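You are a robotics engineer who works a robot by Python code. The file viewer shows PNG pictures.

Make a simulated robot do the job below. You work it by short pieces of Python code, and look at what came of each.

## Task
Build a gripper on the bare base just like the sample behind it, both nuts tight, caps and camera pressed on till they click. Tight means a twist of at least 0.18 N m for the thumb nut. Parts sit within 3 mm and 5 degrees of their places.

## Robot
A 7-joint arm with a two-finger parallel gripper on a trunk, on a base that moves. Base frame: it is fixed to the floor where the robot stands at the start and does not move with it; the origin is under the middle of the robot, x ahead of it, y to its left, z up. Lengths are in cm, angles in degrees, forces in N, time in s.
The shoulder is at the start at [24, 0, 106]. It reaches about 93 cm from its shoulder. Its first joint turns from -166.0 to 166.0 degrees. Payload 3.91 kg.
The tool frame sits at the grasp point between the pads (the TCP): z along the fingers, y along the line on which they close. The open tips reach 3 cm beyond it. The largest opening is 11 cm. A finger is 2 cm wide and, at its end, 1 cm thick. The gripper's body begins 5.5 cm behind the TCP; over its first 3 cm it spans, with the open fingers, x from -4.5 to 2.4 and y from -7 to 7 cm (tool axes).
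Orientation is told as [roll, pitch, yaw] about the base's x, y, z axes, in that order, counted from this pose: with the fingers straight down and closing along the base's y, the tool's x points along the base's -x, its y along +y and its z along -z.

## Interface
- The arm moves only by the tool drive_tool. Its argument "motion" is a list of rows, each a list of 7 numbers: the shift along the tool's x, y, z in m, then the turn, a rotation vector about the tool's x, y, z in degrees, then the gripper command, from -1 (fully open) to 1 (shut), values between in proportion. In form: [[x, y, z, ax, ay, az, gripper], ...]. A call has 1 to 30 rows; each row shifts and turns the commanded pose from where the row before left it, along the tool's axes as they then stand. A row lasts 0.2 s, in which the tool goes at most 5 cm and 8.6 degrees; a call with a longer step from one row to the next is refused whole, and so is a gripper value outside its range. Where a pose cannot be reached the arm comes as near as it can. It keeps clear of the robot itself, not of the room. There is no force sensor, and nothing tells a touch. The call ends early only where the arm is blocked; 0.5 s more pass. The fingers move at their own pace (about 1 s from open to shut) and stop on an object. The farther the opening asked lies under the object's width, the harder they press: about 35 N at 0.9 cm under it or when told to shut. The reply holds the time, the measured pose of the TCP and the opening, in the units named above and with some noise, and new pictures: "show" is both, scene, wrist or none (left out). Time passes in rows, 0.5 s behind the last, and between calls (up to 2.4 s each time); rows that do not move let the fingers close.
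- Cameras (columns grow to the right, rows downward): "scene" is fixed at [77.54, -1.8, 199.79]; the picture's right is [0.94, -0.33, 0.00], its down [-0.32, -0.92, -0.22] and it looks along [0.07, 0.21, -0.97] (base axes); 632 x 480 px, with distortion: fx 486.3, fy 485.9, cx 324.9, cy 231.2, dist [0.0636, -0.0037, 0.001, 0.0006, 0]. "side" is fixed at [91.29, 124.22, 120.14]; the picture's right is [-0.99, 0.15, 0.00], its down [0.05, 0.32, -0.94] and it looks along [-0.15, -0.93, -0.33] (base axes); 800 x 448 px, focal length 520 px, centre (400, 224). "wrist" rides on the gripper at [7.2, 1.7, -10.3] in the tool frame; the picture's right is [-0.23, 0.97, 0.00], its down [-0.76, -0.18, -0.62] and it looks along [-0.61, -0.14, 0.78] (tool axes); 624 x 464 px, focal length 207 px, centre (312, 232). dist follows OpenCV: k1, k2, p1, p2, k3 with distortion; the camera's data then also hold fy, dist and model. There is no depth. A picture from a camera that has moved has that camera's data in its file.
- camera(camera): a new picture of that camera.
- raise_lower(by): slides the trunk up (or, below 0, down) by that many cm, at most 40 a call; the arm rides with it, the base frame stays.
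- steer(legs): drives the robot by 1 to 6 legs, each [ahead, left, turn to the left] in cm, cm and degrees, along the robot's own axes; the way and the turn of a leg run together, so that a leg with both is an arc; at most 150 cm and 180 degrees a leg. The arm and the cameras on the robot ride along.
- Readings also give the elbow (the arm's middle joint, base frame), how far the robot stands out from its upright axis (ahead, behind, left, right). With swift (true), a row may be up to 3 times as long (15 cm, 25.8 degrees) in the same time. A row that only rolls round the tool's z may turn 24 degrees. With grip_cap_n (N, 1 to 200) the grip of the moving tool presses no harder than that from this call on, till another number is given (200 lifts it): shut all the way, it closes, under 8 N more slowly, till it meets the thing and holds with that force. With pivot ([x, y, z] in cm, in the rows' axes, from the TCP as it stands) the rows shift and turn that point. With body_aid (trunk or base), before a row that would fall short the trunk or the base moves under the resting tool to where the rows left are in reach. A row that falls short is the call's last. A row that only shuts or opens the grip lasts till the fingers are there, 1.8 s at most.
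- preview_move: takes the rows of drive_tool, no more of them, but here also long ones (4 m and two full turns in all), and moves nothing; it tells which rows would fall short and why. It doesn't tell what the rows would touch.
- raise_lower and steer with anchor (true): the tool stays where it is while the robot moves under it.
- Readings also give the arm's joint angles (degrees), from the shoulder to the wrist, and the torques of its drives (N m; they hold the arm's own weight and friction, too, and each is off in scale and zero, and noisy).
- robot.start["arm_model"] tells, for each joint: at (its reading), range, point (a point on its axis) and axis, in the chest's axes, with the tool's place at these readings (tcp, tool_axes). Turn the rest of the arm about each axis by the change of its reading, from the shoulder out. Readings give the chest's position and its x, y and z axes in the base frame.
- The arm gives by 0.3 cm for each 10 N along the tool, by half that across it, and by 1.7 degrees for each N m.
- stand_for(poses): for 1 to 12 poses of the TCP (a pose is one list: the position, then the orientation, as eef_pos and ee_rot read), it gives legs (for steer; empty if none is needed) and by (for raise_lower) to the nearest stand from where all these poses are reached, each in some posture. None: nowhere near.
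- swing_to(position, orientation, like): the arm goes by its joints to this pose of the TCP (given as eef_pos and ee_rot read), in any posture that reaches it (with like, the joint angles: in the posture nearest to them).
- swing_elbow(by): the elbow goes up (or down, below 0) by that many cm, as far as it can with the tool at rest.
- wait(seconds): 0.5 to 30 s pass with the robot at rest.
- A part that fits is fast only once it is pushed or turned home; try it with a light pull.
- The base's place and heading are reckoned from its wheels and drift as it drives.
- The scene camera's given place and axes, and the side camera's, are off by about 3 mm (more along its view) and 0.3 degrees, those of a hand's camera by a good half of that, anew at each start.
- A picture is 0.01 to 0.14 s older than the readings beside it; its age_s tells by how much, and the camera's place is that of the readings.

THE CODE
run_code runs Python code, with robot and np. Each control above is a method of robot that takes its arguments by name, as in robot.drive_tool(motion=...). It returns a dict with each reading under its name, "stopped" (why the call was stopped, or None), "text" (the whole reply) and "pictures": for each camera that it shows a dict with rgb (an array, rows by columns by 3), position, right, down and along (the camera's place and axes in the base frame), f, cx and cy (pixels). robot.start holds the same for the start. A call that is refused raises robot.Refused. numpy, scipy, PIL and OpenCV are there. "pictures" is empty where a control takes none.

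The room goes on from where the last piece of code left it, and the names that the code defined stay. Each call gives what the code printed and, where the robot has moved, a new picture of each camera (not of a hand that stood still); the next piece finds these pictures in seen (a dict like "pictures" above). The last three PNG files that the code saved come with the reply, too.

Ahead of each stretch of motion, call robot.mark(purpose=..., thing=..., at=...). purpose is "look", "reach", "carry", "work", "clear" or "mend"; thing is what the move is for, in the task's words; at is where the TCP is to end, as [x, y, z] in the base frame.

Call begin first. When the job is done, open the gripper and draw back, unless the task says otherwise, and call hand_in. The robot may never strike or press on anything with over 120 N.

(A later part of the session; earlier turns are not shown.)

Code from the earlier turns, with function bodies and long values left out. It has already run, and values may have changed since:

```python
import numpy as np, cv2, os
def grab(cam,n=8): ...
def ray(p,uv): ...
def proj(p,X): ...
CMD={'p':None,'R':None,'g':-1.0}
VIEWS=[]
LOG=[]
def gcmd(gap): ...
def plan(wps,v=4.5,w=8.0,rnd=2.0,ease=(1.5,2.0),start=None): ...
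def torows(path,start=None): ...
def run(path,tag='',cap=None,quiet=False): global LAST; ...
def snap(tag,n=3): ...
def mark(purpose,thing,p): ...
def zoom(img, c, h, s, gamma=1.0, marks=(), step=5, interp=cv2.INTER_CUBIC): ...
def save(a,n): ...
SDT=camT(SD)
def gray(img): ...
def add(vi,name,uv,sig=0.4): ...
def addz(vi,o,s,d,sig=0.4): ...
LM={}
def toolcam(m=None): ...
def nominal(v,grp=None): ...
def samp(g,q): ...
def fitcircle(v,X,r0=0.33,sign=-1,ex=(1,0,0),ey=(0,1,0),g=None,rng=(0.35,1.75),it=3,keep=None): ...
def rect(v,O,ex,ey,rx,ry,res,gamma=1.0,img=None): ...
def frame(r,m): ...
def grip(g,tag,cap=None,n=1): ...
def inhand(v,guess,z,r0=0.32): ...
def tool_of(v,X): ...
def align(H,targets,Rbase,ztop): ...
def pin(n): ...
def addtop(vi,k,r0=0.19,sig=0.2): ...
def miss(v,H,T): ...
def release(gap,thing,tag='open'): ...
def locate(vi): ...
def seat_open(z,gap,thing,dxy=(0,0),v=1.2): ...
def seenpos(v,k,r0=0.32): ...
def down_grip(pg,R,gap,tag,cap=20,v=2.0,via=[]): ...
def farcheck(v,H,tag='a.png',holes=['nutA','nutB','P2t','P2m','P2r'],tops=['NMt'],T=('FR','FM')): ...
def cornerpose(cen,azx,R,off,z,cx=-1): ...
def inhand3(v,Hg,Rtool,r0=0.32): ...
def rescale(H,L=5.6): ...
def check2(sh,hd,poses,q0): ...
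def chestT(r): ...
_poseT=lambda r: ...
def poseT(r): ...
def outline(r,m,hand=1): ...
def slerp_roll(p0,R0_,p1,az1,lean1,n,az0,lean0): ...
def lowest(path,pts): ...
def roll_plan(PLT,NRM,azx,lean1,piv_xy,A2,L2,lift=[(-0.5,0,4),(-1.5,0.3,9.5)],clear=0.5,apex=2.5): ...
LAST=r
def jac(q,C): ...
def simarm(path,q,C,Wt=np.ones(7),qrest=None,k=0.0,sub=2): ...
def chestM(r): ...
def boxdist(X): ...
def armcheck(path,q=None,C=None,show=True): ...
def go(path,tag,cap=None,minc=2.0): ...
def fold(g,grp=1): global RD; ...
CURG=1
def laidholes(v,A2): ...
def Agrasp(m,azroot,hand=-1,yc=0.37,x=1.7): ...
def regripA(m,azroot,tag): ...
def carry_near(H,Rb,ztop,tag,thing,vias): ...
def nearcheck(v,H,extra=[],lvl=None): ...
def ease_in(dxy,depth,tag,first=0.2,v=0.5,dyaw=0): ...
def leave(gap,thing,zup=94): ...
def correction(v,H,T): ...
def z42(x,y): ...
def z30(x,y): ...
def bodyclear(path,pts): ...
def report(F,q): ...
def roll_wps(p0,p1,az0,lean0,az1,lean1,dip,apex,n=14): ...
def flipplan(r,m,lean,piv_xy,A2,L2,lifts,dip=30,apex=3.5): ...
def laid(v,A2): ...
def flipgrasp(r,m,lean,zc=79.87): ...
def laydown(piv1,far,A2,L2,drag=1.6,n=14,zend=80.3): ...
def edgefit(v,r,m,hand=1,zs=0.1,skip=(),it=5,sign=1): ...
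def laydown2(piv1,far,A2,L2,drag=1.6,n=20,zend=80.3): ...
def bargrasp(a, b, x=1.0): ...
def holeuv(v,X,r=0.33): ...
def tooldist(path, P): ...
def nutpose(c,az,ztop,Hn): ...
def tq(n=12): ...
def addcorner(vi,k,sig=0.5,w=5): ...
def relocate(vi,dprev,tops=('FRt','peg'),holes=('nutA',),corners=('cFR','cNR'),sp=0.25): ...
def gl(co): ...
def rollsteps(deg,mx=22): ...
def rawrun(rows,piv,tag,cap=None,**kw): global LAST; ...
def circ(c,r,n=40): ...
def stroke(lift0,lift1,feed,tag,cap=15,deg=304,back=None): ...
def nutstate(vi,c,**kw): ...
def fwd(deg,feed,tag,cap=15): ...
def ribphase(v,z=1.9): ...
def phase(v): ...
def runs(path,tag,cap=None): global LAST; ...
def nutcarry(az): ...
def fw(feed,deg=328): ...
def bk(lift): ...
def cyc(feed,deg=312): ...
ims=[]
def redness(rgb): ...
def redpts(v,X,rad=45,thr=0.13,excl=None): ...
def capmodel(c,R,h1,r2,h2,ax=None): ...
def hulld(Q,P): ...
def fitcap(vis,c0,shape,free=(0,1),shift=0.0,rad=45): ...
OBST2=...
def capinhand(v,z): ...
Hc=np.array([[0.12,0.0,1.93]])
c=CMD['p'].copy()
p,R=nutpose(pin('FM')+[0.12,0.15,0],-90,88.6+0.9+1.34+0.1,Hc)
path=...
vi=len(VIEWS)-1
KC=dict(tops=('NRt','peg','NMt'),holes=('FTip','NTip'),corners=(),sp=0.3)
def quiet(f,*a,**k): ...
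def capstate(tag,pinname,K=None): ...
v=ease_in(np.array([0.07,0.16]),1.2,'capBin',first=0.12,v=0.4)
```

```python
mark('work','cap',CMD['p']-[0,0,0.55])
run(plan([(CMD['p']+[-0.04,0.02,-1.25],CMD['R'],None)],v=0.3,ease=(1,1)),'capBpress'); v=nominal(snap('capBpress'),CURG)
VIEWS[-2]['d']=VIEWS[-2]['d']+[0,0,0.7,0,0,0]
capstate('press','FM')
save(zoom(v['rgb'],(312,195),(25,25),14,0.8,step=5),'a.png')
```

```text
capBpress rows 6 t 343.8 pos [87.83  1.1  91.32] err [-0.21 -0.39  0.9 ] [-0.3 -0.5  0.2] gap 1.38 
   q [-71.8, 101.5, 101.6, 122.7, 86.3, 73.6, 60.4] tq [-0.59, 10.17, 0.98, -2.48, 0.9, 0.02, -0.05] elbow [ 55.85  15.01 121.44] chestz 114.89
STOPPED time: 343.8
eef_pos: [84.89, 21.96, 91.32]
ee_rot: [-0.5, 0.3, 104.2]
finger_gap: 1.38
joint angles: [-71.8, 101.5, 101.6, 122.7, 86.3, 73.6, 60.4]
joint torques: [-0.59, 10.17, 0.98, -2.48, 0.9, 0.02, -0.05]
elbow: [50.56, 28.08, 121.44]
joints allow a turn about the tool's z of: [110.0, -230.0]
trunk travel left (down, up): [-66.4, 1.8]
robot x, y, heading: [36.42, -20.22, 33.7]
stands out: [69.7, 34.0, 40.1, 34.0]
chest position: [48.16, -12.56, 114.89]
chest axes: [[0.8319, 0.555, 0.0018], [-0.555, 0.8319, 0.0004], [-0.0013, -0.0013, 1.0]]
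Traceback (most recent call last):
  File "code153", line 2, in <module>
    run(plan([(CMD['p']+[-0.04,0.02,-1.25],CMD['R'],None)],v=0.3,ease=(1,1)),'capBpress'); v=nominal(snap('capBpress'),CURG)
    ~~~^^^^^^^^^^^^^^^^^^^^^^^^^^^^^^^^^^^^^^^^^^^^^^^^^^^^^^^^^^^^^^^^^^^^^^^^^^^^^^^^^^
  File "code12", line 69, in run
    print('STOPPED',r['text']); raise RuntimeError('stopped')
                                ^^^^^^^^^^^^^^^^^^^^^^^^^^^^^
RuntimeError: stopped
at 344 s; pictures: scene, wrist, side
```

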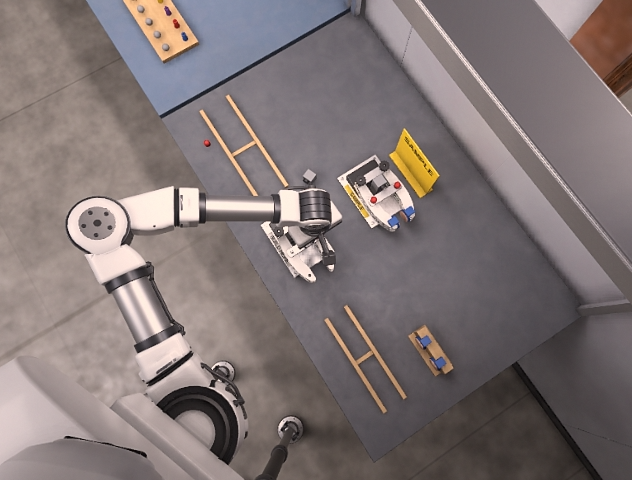

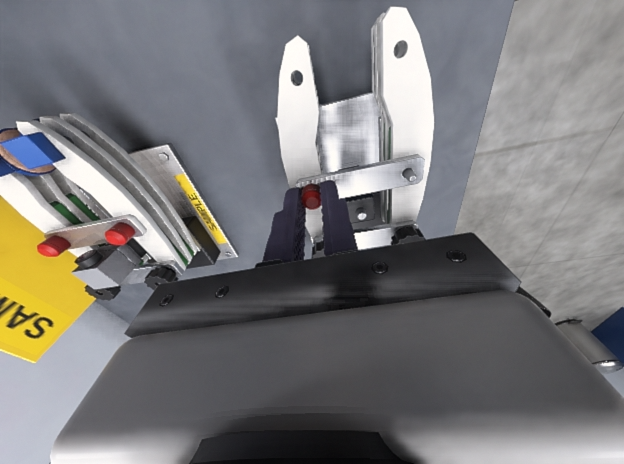

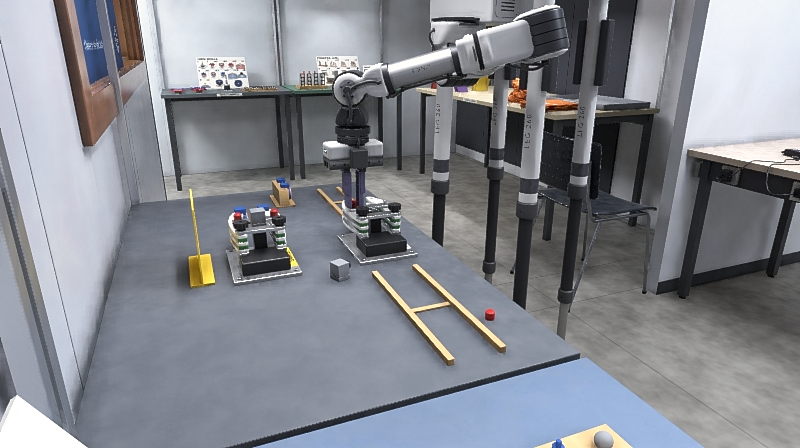

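```python
v=nominal(snap('capBpress'),CURG)
KC['sp']=1.0
quiet(relocate,len(VIEWS)-1,np.array([-0.2,-0.45,0.8,0,0,0]),**KC)
X=capinhand(v,1.93); print(v['pose'][0],v['d'])
q=proj(toolcam(),X)[0]; dv=ray(v,q)[0]; p0=np.array(v['position']); P=pin('FM'); t=((P-p0)[:2]@dv[:2])/(dv[:2]@dv[:2]); print('cap top',p0+t*dv,v['pose'][0]+v['pose'][1]@Hc[0])
def Fz(r,r0):
    # force on the tool from the change of the joint torques
    q=np.array(r['joint angles']); C=chestM(r); return None
save(np.hstack([zoom(VIEWS[i]['rgb'],(312,195),(25,25),14,0.8,step=5) for i in(-2,-1)]),'a.png')
```

```text
view 109 capBpress
top disc [ 0.13 -0.01  1.93] r 0.419 e 0.012
[87.93  1.07 91.23] [-0.1  -0.43  0.81  0.09  0.01  0.1 ]
cap top [87.97  1.03 89.16] [87.93  0.95 89.3 ]
at 344 s; pictures: a.png
```

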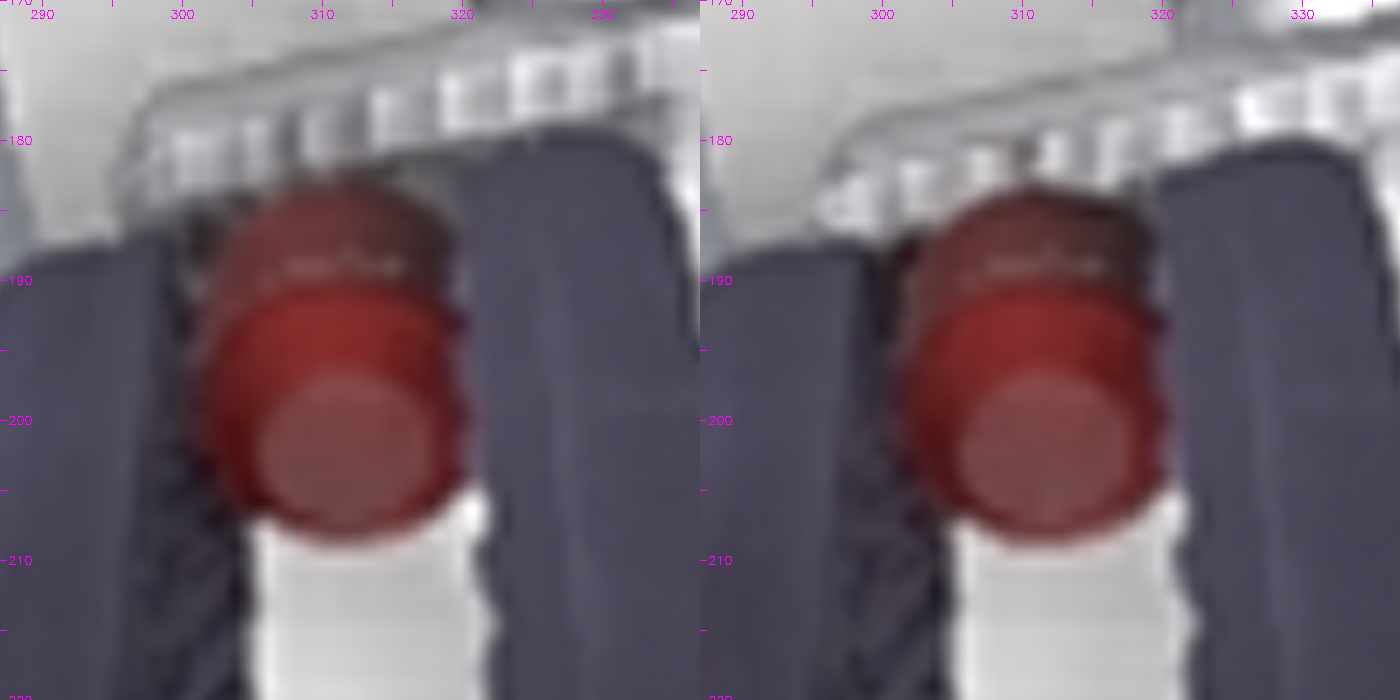

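```python
def push(dz,tag,n=2,dxy=(0,0),cap=None):
    global LAST
    p=CMD['p'].copy(); path=[(p+np.r_[dxy,dz]*(k+1)/n,CMD['R'],CMD['g']) for k in range(n)]
    kw={} if cap is None else dict(grip_cap_n=cap)
    r=robot.drive_tool(motion=torows(path),**kw); CMD['p']=path[-1][0].copy(); LAST=r; pm,Rm=poseT(r)
    LOG.append((tag,CMD['p'].copy(),CMD['R'].copy(),{k:v for k,v in r.items() if k!='pictures'}))
    print(tag,'t',r['time'],'pos',pm,'err',pm-CMD['p'],'gap',r['finger_gap'],'tq',r['joint torques'],'stopped',r['stopped'])
    if r['stopped']: print(r['text']); raise RuntimeError('stopped')
    return nominal(snap(tag),CURG)
def force(r,r0):
    J=jac(np.array(r['joint angles']),chestM(r))[0]; dt=np.array(r['joint torques'])-np.array(r0['joint torques'])
    F=np.linalg.lstsq(J[:3].T,dt,rcond=None)[0]; return F
REF=[l for l in LOG if l[0]=='capBin'][-1][3]
print(force(LAST,REF))
v=push(-0.45,'capBpress2'); print(force(LAST,REF))
quiet(relocate,len(VIEWS)-1,VIEWS[-2]['d']+[0,0,0.45,0,0,0],**KC); print(v['pose'][0]); capinhand(v,1.93)
save(np.hstack([zoom(VIEWS[i]['rgb'],(312,195),(25,25),14,0.8,step=5) for i in(-2,-1)]),'a.png')
```

```text
[  1.74   1.45 -26.32]
capBpress2 t 344.6 pos [87.94  1.28 91.13] err [-0.1  -0.21  1.16] gap 1.39 tq [-1.22, 9.2, 2.04, -2.14, 0.7, -0.04, -0.05] stopped None
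view 110 capBpress2
[  0.57   1.31 -29.12]
[87.93  1.08 90.99]
top disc [ 0.   -0.04  1.93] r 0.434 e 0.017
at 345 s; pictures: scene, wrist, side, a.png
```

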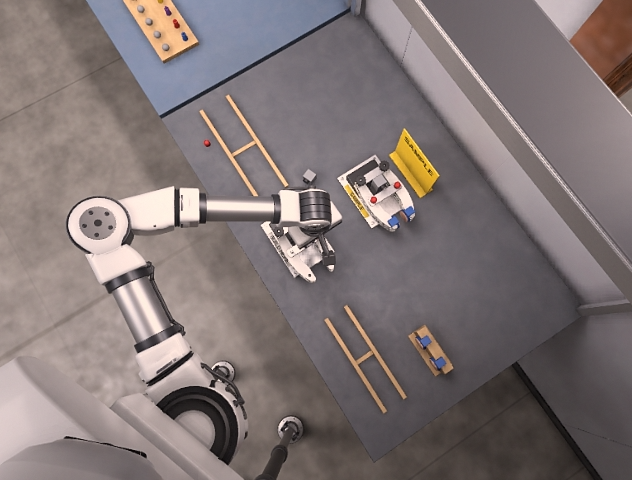

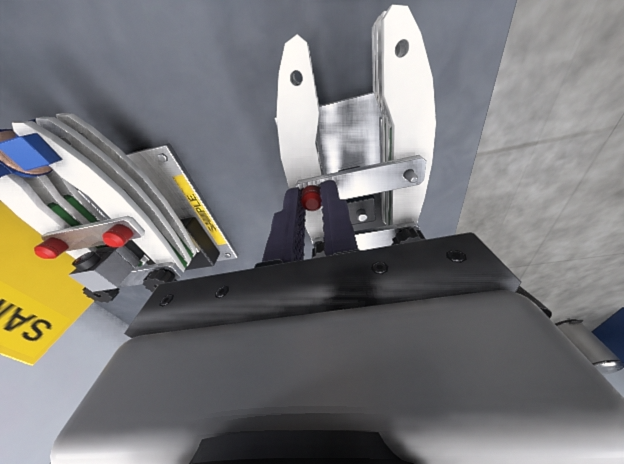

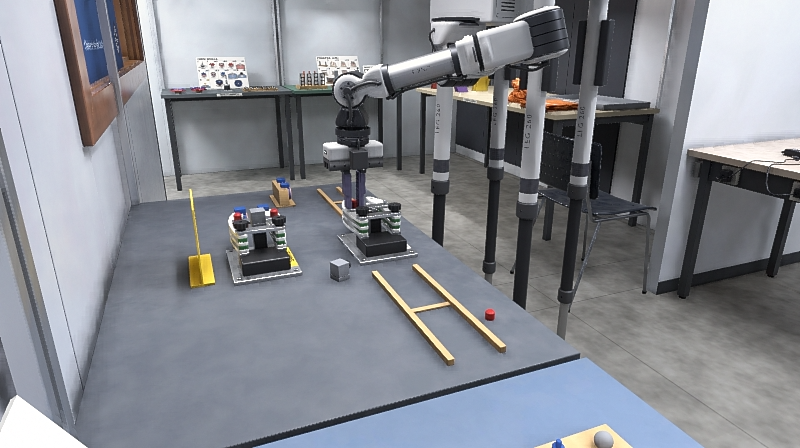

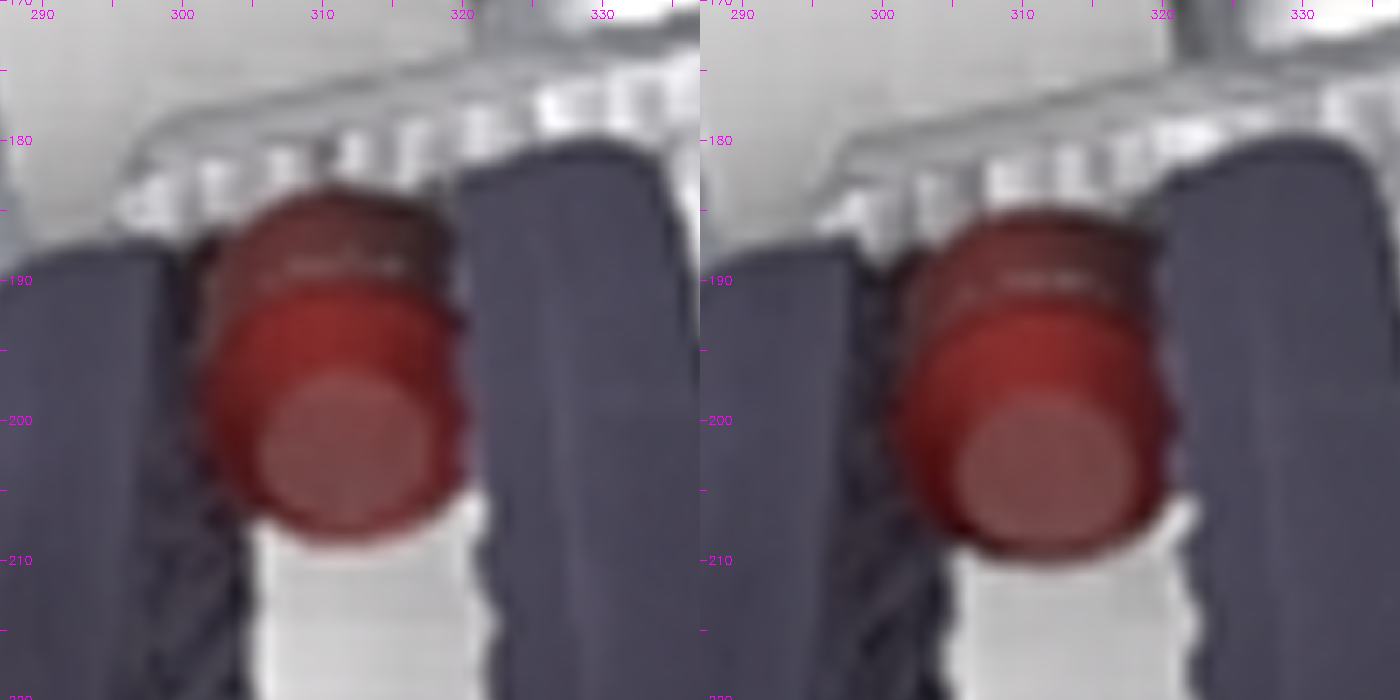

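```python
v=push(1.28+0.33,'capBpull',n=4); print(force(LAST,REF))
quiet(relocate,len(VIEWS)-1,np.array([-0.13,-0.38,-0.35,0,0,0]),**KC); print(v['pose'][0]); capinhand(v,1.93)
save(np.hstack([zoom(VIEWS[i]['rgb'],(312,195),(25,25),14,0.8,step=5) for i in(-2,-1)]),'a.png')
```

```text
capBpull t 345.7 pos [87.91  1.34 91.61] err [-0.13 -0.16  0.03] gap 1.38 tq [-0.9, 14.62, -6.91, -1.72, 0.08, 0.38, -0.06] stopped None
view 111 capBpull
[-2.2  -0.73 -1.07]
[87.89  1.12 91.46]
top disc [-0.   -0.04  1.93] r 0.430 e 0.020
at 346 s; pictures: scene, wrist, side, a.png
```

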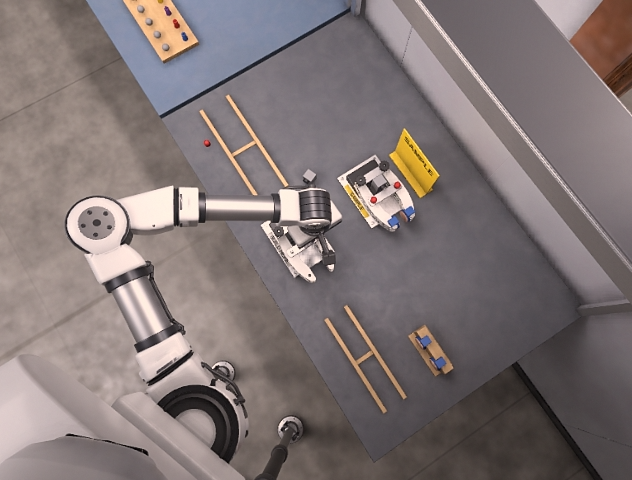

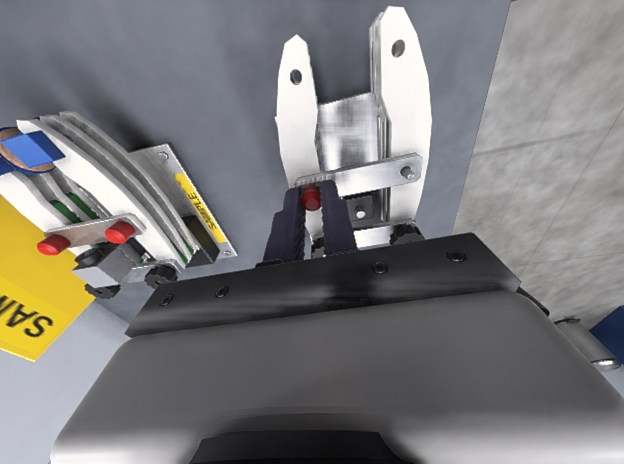

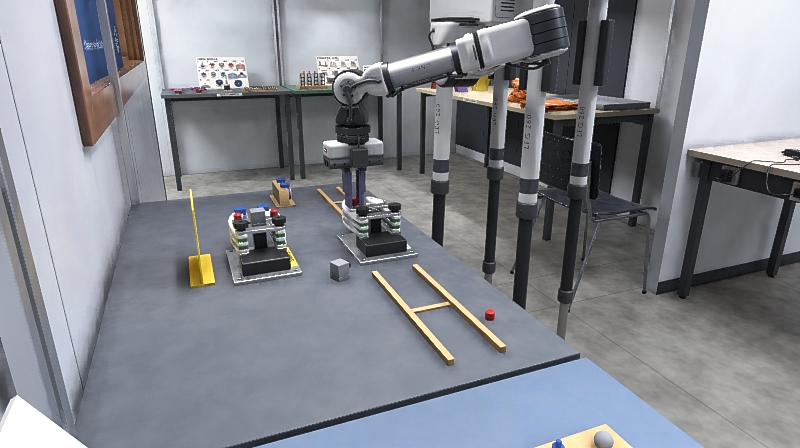

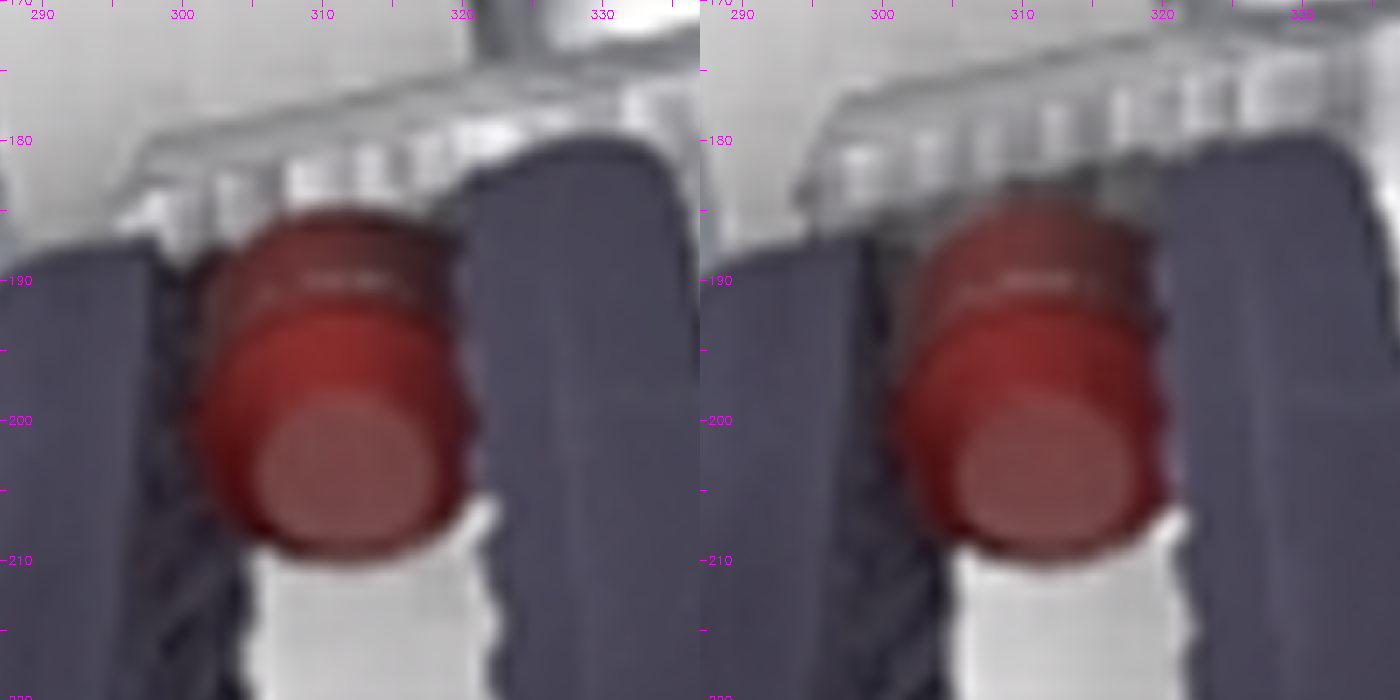

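```python
mark('mend','cap',CMD['p']-[0,0,0.45])
c=CMD['p'].copy(); R=CMD['R']
path=[(c+[0,0,z],R,1.0) for z in (0.4,0.8,0.8,0.55,0.25,-0.05,-0.3,-0.5)]
run(path,'capBagain'); v=nominal(snap('capBagain'),CURG); print(force(LAST,REF))
quiet(relocate,len(VIEWS)-1,np.array([-0.13,-0.38,0,0,0,0]),**KC); print(v['pose'][0]); capinhand(v,1.93)
save(np.hstack([zoom(VIEWS[i]['rgb'],(312,195),(25,25),14,0.8,step=5) for i in(110,-1)]),'a.png')
```

```text
capBagain rows 8 t 347.5 pos [87.94  1.18 91.16] err [-0.09 -0.32  0.08] [-0.2 -0.2  0.2] gap 1.38 
   q [-71.8, 101.6, 101.8, 122.8, 86.3, 73.6, 60.2] tq [0.6, 12.96, -6.01, -1.84, 0.15, -0.08, -0.07] elbow [ 55.65  15.13 121.21] chestz 114.9
view 112 capBagain
[ 1.58 -2.22 -7.05]
[87.9   1.11 91.13]
top disc [-0.01 -0.05  1.93] r 0.433 e 0.028
at 348 s; pictures: scene, wrist, side, a.png
```

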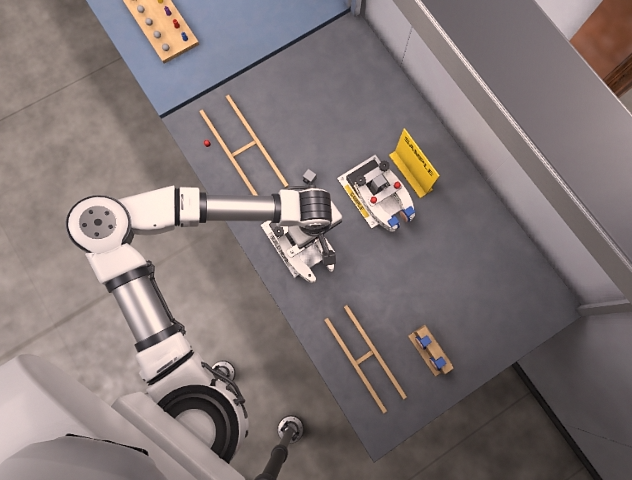

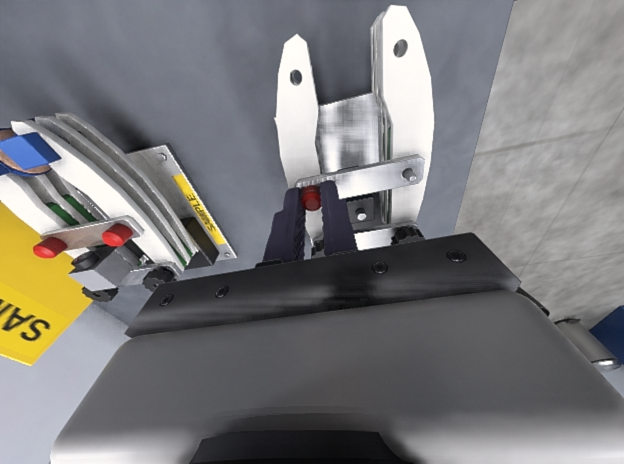

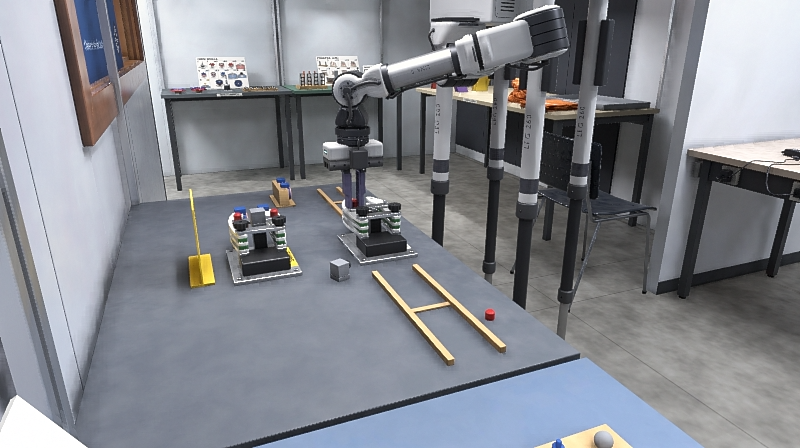

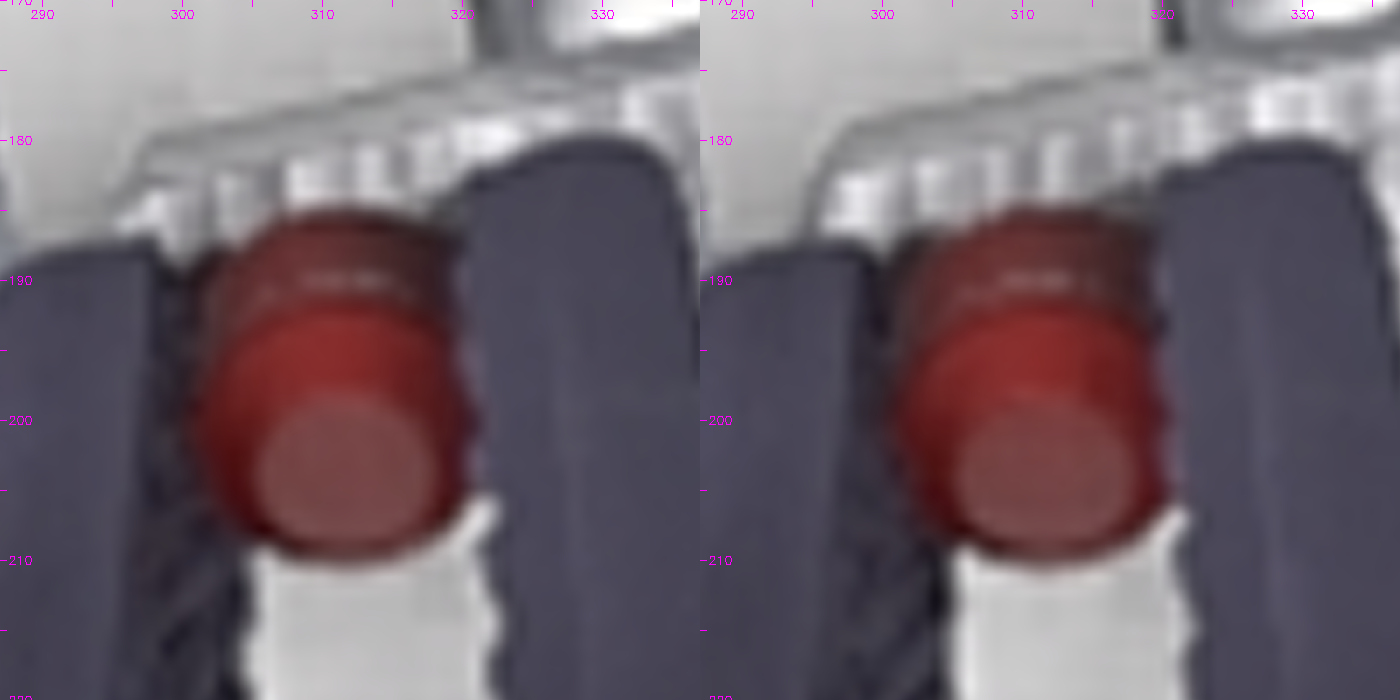

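```python
def rawpath(path,tag,cap=None):
    global LAST
    kw={} if cap is None else dict(grip_cap_n=cap)
    r=robot.drive_tool(motion=torows(path),**kw); CMD['p'],CMD['R'],CMD['g']=path[-1][0].copy(),path[-1][1].copy(),path[-1][2]; LAST=r; pm,Rm=poseT(r)
    LOG.append((tag,CMD['p'].copy(),CMD['R'].copy(),{k:v for k,v in r.items() if k!='pictures'}))
    print(tag,'t',r['time'],'pos',pm,'err',pm-CMD['p'],'gap',r['finger_gap'],'tq',r['joint torques'],'stopped',r['stopped'])
    if r['stopped']: print(r['text']); raise RuntimeError('stopped')
    return nominal(snap(tag),CURG)
c=CMD['p'].copy(); R=CMD['R']; g_=gcmd(2.2); top=c+[0,-0.05,1.9]
mark('work','cap',[c[0],c[1],92.2])
path=[(c,R,g_),(c+[0,0,0.7],R,g_),(c+[0,0,1.5],R,g_),(top,R,g_),(top,R,1.0)]+[(top-[0,0,z],R,1.0) for z in(0.3,0.6,0.9,1.2,1.5,1.8,2.1,2.3)]
v=rawpath(path,'capBtop',cap=20); print(force(LAST,REF))
quiet(relocate,len(VIEWS)-1,np.array([-0.13,-0.45,1.55,0,0,0]),**KC); print(v['pose'][0],v['d'])
save(zoom(v['rgb'],(312,190),(35,35),12,0.8,step=5),'a.png')
```

```text
capBtop t 351.9 pos [87.81  1.27 92.59] err [-0.22 -0.17  1.91] gap 0.0 tq [1.2, 3.7, 9.17, 0.17, 0.47, -0.85, -0.1] stopped None
view 113 capBtop
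[  3.78  -2.92 -52.66]
[87.86  1.15 92.52] [-0.17 -0.29  1.84  0.03 -0.04  0.18]
at 352 s; pictures: scene, wrist, side, a.png
```

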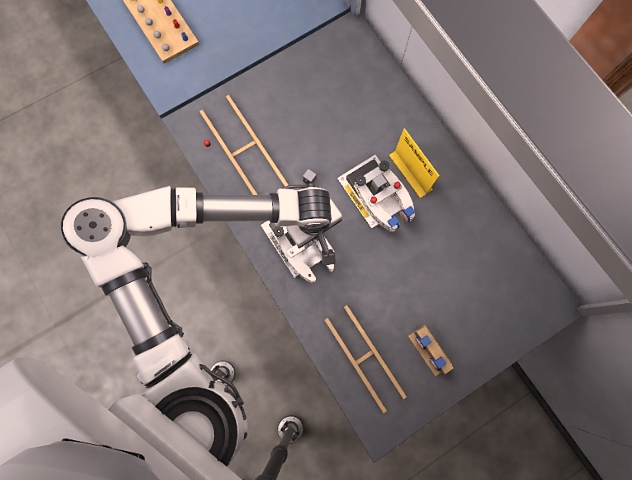

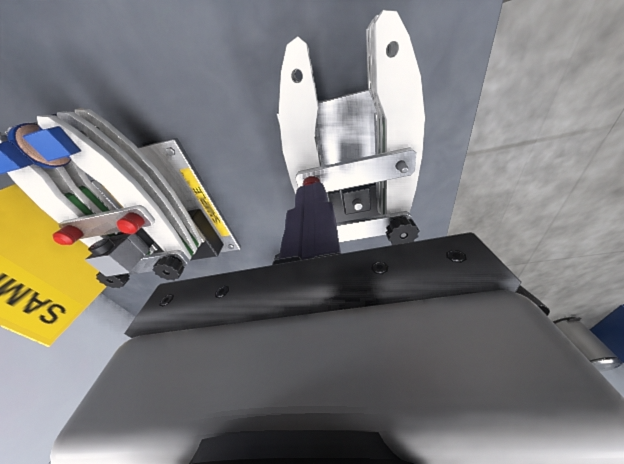

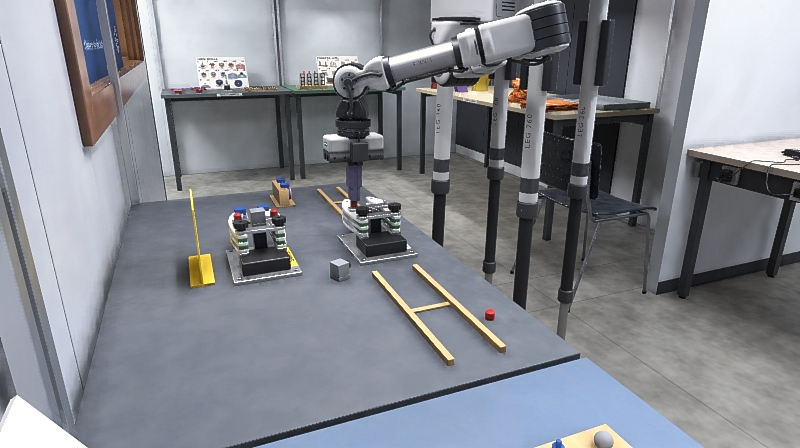

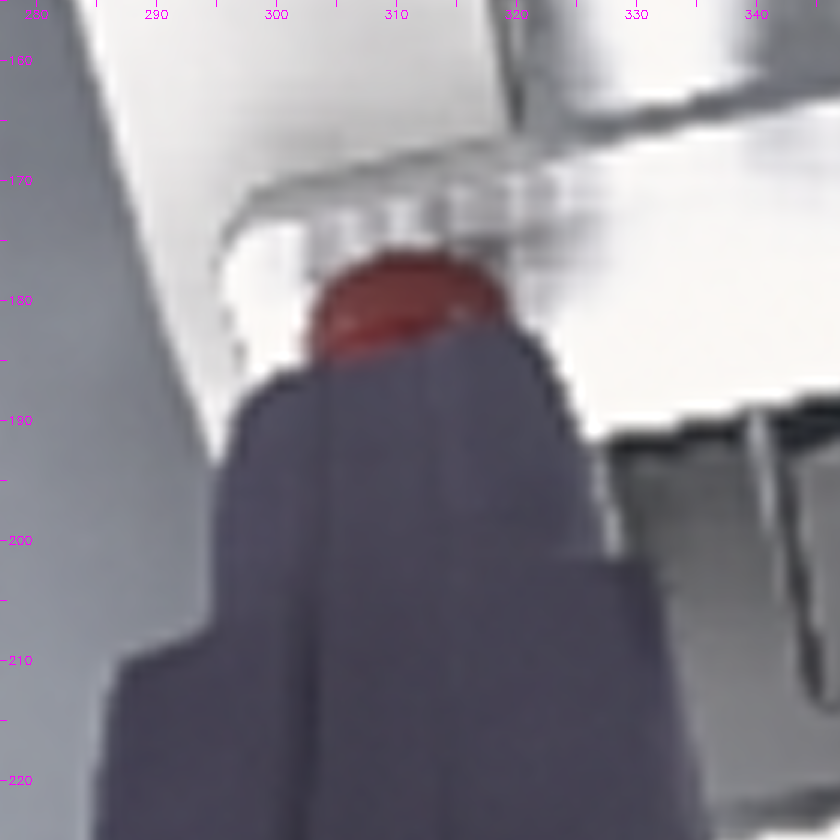

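```python
def rimz(v,c,R=0.7,azc=-90,half=40,zr=(87.3,89.0)):
    rn=redness(v['rgb']); a=v['rgb'].astype(np.float32); rg=a[...,0]-a[...,1]; gg=gray(v['rgb'])
    zs=np.arange(zr[0],zr[1],0.01); an=np.radians(azc+np.linspace(-half,half,15))
    P=np.array([[[c[0]+R*np.cos(t),c[1]+R*np.sin(t),z] for t in an] for z in zs]); q=proj(v,P.reshape(-1,3))
    out=[]
    for im in (rg,gg):
        s=samp(im,q).reshape(len(zs),-1).mean(1); out.append(s)
    return zs,out
import matplotlib
ims=[]
for i in (108,109,110,112,113):
    w=VIEWS[i]; zs,(s1,s2)=rimz(w,pin('FM'),zr=(87.0,89.0)); d1=np.gradient(np.convolve(s1,np.ones(9)/9,'same')); d2=-np.gradient(np.convolve(s2,np.ones(9)/9,'same')); m=(zs>87.3)&(zs<88.6)
    print(i,w['tag'],w['pose'][0],'rim by red %.2f by grey %.2f'%(zs[m][d1[m].argmax()],zs[m][d2[m].argmax()]))
    ims.append(rect(w,(87.88,0.34,87.8),(1,0,0),(0,0,1),(-1.3,1.3),(-1.5,2.0),0.008))
save(np.hstack(ims),'a.png')
```

```text
Traceback (most recent call last):
  File "code159", line 9, in <module>
    import matplotlib
ModuleNotFoundError: No module named 'matplotlib'
at 352 s; pictures: none, as the robot has not moved
```

```python
ims=[]
for i in (108,109,110,112,113):
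    w=VIEWS[i]; zs,(s1,s2)=rimz(w,pin('FM'),zr=(87.0,89.0)); d1=np.gradient(np.convolve(s1,np.ones(9)/9,'same')); d2=-np.gradient(np.convolve(s2,np.ones(9)/9,'same')); m=(zs>87.3)&(zs<88.6)
    print(i,w['tag'],w['pose'][0],'rim by red %.2f by grey %.2f'%(zs[m][d1[m].argmax()],zs[m][d2[m].argmax()]))
    ims.append(rect(w,(87.88,0.34,87.8),(1,0,0),(0,0,1),(-1.3,1.3),(-2.0,2.5),0.008))
save(np.hstack(ims),'a.png')
```

```text
108 capBin [87.94  1.12 91.57] rim by red 88.03 by grey 87.73
109 capBpress [87.93  1.07 91.23] rim by red 88.59 by grey 87.62
110 capBpress2 [87.93  1.08 90.99] rim by red 87.70 by grey 87.65
112 capBagain [87.9   1.11 91.13] rim by red 87.87 by grey 87.83
113 capBtop [87.86  1.15 92.52] rim by red 87.86 by grey 87.75
at 352 s; pictures: a.png
```

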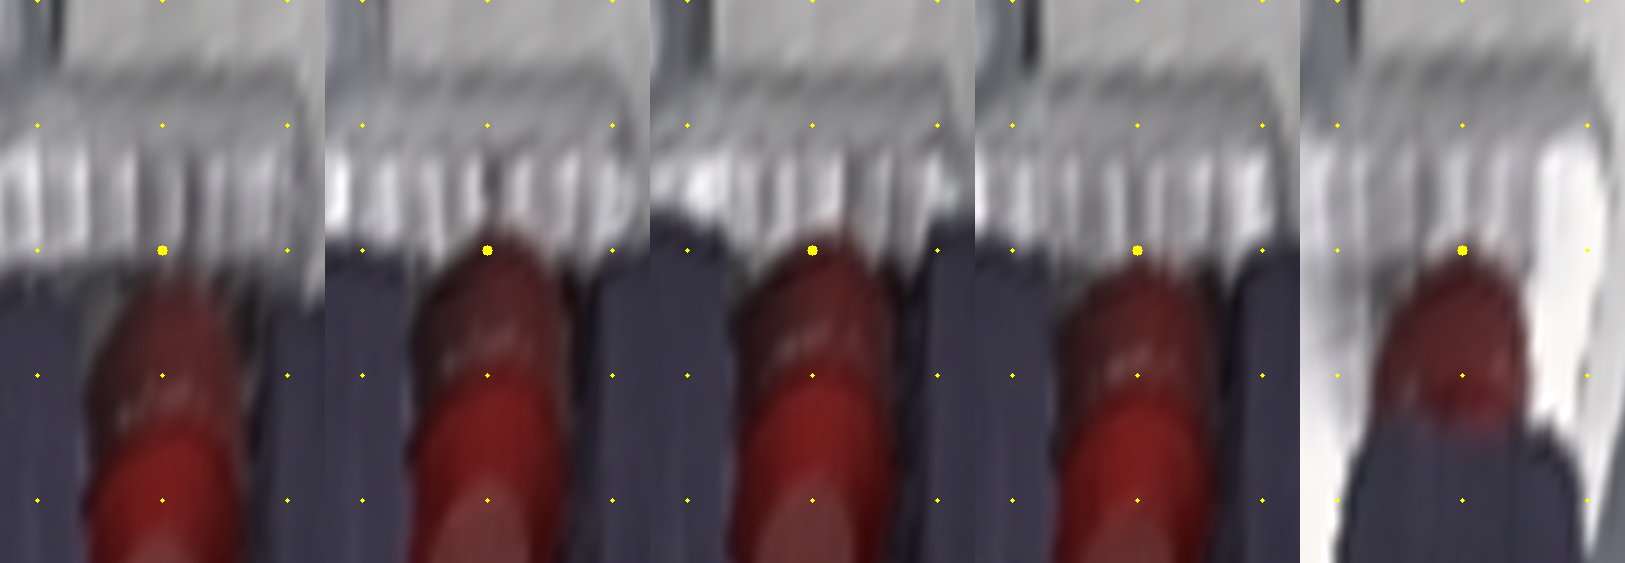

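```python
def discuv(w,X,r=0.42):
    g=w['rgb'].astype(np.float32)[...,1]+w['rgb'].astype(np.float32)[...,0]*0.5
    Y,r_,e_=fitcircle(w,X,r,sign=+1,g=g,it=6,rng=(0.6,1.35)); return proj(w,Y)[0],Y,r_,e_
ims=[]
for i in (2,29,77,107,108,113):
    w=VIEWS[i]; X=np.array([104.13,0.75,89.2]); q=np.round(proj(w,X)[0]); h=15 if i!=77 else 45
    ims.append(zoom(w['rgb'],q,(h,h),150/h,1.0,step=5 if h==15 else 20,marks=[proj(w,circ(X,0.42))]))
    print(i,discuv(w,X))
save(np.hstack(ims),'a.png')
```

```text
2 (array([ 64.44, 158.43]), array([104.18,   0.85,  89.2 ]), np.float64(0.38639222281450003), 0.045248383770122205)
29 (array([ 90.29, 145.35]), array([104.07,   0.89,  89.2 ]), np.float64(0.37774816659197197), 0.045666445642297014)
77 (array([361.61,  -4.99]), array([104.05,   0.74,  89.2 ]), np.float64(0.4353509750265197), 0.047554963130266414)
107 (array([124.8, 229.7]), array([104.15,   0.77,  89.2 ]), np.float64(0.43488244995092734), 0.06625135958374556)
108 (array([113.89, 237.39]), array([104.33,   0.78,  89.2 ]), np.float64(0.4888534064217486), 0.07595078680367595)
113 (array([122.49, 228.35]), array([104.12,   0.71,  89.2 ]), np.float64(0.4557083334061188), 0.06814355665012115)
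at 352 s; pictures: a.png
```

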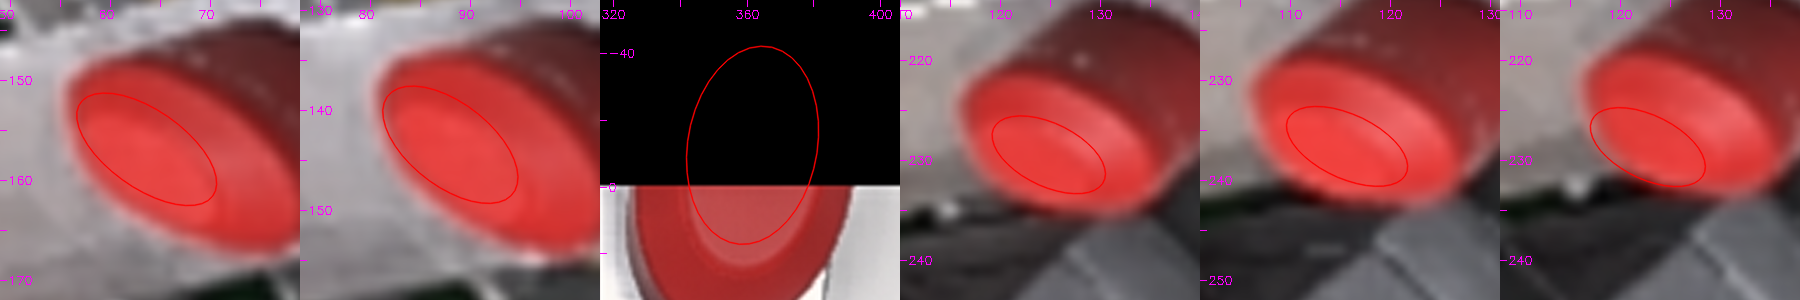

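```python
c=CMD['p'].copy(); R=CMD['R']; g_=gcmd(2.6)
path=[(c+[0,0,z],R,1.0) for z in(0.7,1.5,2.2)]+[(c+[0,0,2.2],R,g_)]
v=rawpath(path,'capBlook',cap=20)
quiet(relocate,len(VIEWS)-1,np.array([-0.17,-0.33,-0.15,0,0,0]),**KC); print(v['pose'][0],v['d'])
def capz(v,pinname):
    P=pin(pinname); uv,Y,r_,e_=discuv(v,[P[0],P[1],89.25]); dv=ray(v,uv)[0]; p0=np.array(v['position']); t=((P-p0)[:2]@dv[:2])/(dv[:2]@dv[:2]); print('disc',Y,'r %.3f e %.3f'%(r_,e_),'on the axis',p0+t*dv); return uv
capz(v,'FM')
sd=dict(SDT); sd['rgb']=grab('side',10)['rgb']
save(np.hstack([zoom(v['rgb'],(312,190),(25,25),14,0.8,step=5,marks=[proj(v,circ(pin('FM')*[1,1,0]+[0,0,z],r)) for z,r in((87.8,0.7),(89.2,0.42))]),zoom(sd['rgb'],(355,203),(12.5,12.5),28,0.8,step=5,marks=[proj(sd,circ(pin('FM')*[1,1,0]+[0,0,z],r)) for z,r in((89.2,0.42),)])]),'a.png')
```

```text
capBlook t 353.3 pos [87.94  1.23 92.88] err [-0.1  -0.22  0.  ] gap 2.61 tq [0.22, 14.07, -7.31, -2.05, 0.16, -0.05, -0.02] stopped None
view 114 capBlook
[87.87  1.15 92.7 ] [-0.17 -0.3  -0.18 -0.1   0.01  0.12]
disc [87.89  1.08 89.25] r 0.412 e 0.019 on the axis [87.89  1.05 89.32]
at 353 s; pictures: scene, wrist, side, a.png
```

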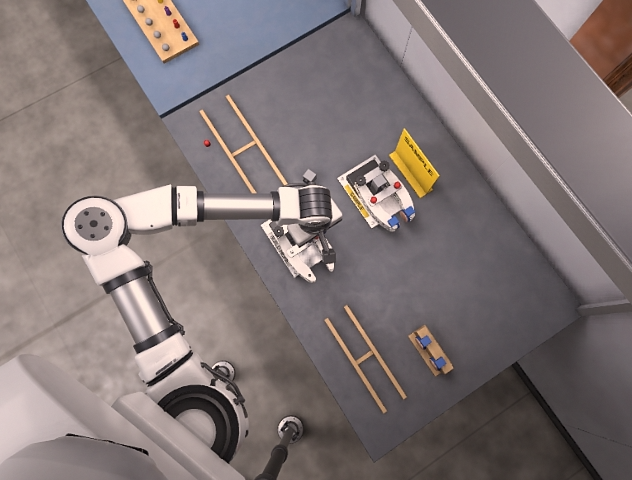

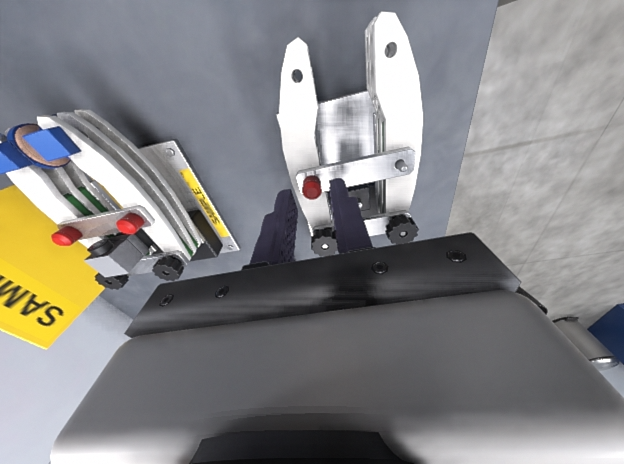

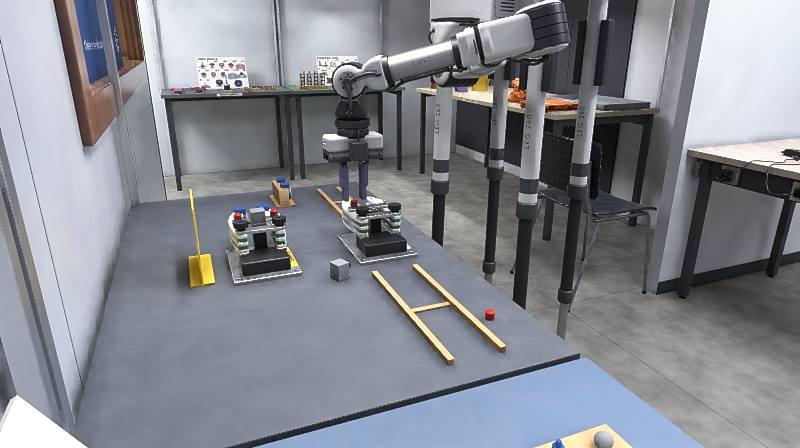

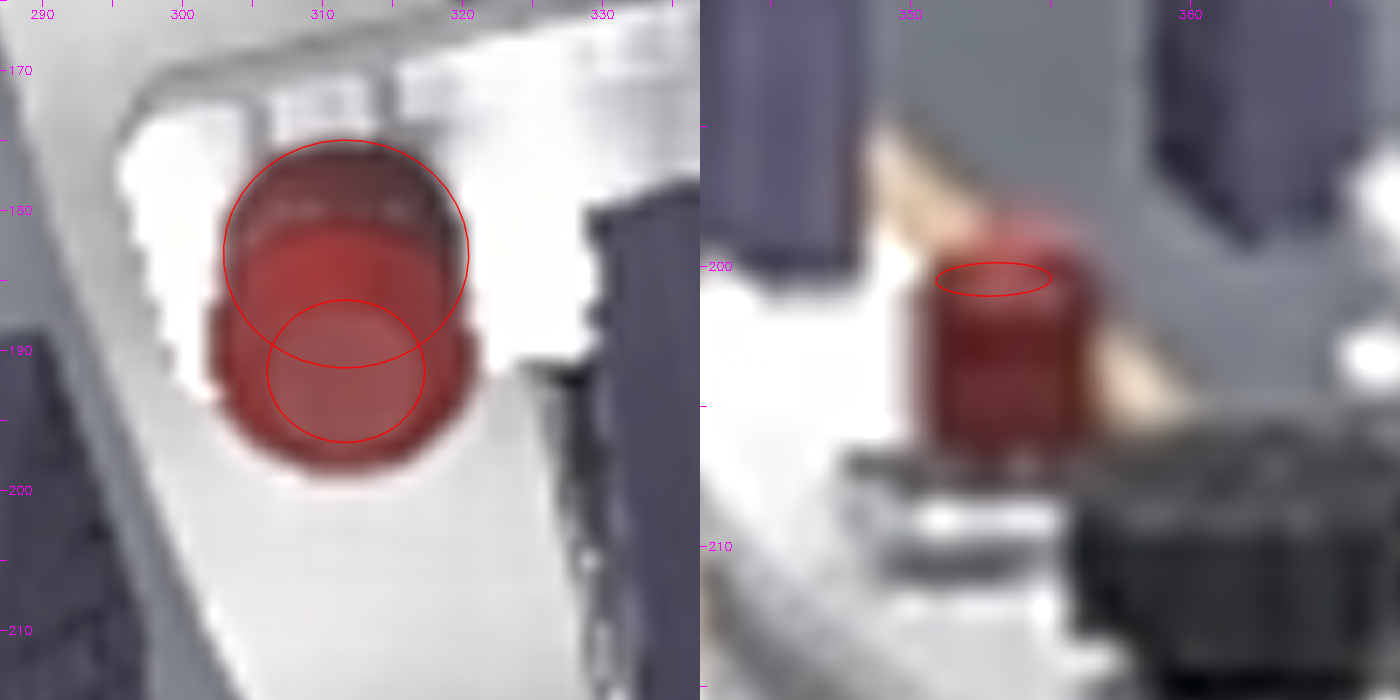

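```python
def ov(c):
    return [proj(sd,circ([c[0],c[1],z],r)) for z,r in((89.2,0.42),(87.85,0.7))]+[proj(sd,circ([c[0],c[1]+5.6,89.28],1.28))]
ims=[]
for c in (pin('FM'),np.array([104.1,0.75,0]),np.array([110.9,0.7,0]),pin('NM')):
    q=proj(sd,[c[0],c[1],88.6])[0]+[2,2]; ims.append(np.vstack([zoom(sd['rgb'],q,(10,10),22,0.8,step=5,marks=m) for m in (ov(c),[])]))
save(np.hstack(ims),'a.png')
```

```text
at 353 s; pictures: a.png
```

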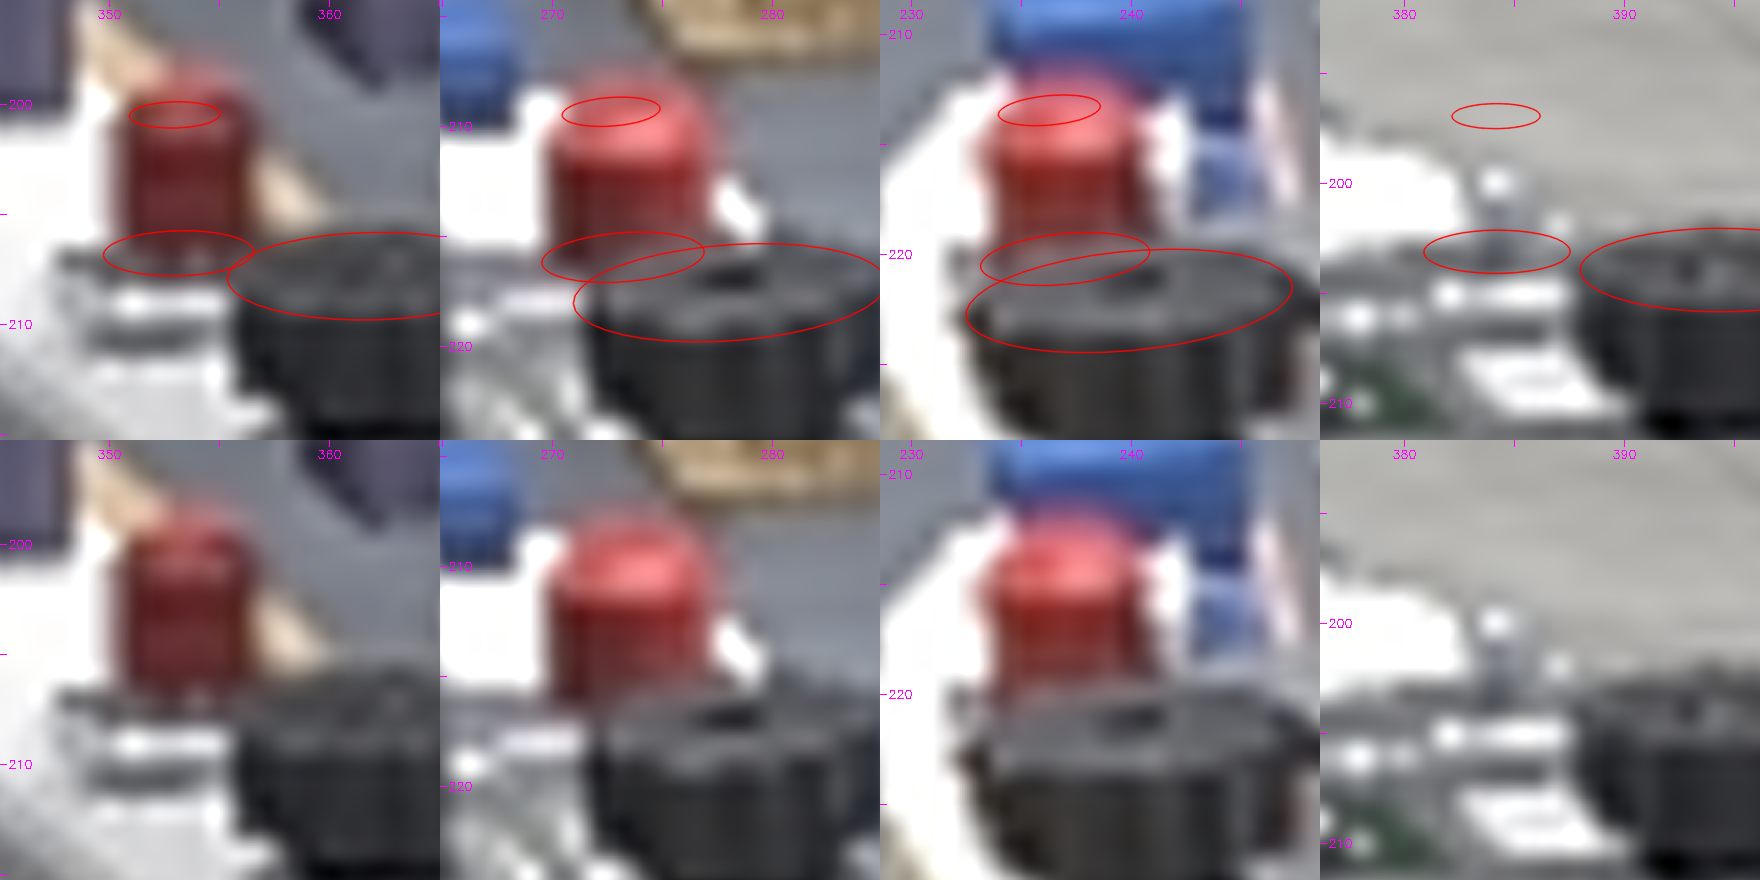

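```python
c=CMD['p'].copy(); R=CMD['R']; g_=gcmd(2.6); c[:2]+=[0.0,-0.08]; b=c.copy(); b[2]=91.35
mark('work','cap',b+[0,0,0.6])
path=[(b+[0,0,z],R,gcmd(2.2)) for z in(1.0,0.3,0.0)]+[(b,R,1.0),(b,R,1.0)]+[(b+[0,0,z],R,1.0) for z in(0.15,0.3,0.45,0.6)]
v=rawpath(path,'capBtug',cap=5); print(force(LAST,REF))
quiet(relocate,len(VIEWS)-1,np.array([-0.17,-0.33,-0.2,0,0,0]),**KC); print(v['pose'][0],v['d']); capz(v,'FM')
save(zoom(v['rgb'],(312,190),(25,25),14,0.8,step=5,marks=[proj(v,circ(pin('FM')*[1,1,0]+[0,0,z],r)) for z,r in((87.8,0.7),(89.3,0.42))]),'a.png')
```

```text
capBtug t 356.3 pos [87.89  1.17 91.77] err [-0.15 -0.2  -0.18] gap 1.41 tq [0.38, 14.34, -7.86, -1.38, -0.02, 0.06, -0.08] stopped None
view 115 capBtug
[-0.32 -2.82 -0.16]
[87.89  1.09 91.74] [-0.15 -0.28 -0.21 -0.06 -0.01  0.07]
disc [87.87  0.91 89.25] r 0.450 e 0.069 on the axis [87.9   1.04 89.01]
at 356 s; pictures: scene, wrist, side, a.png
```

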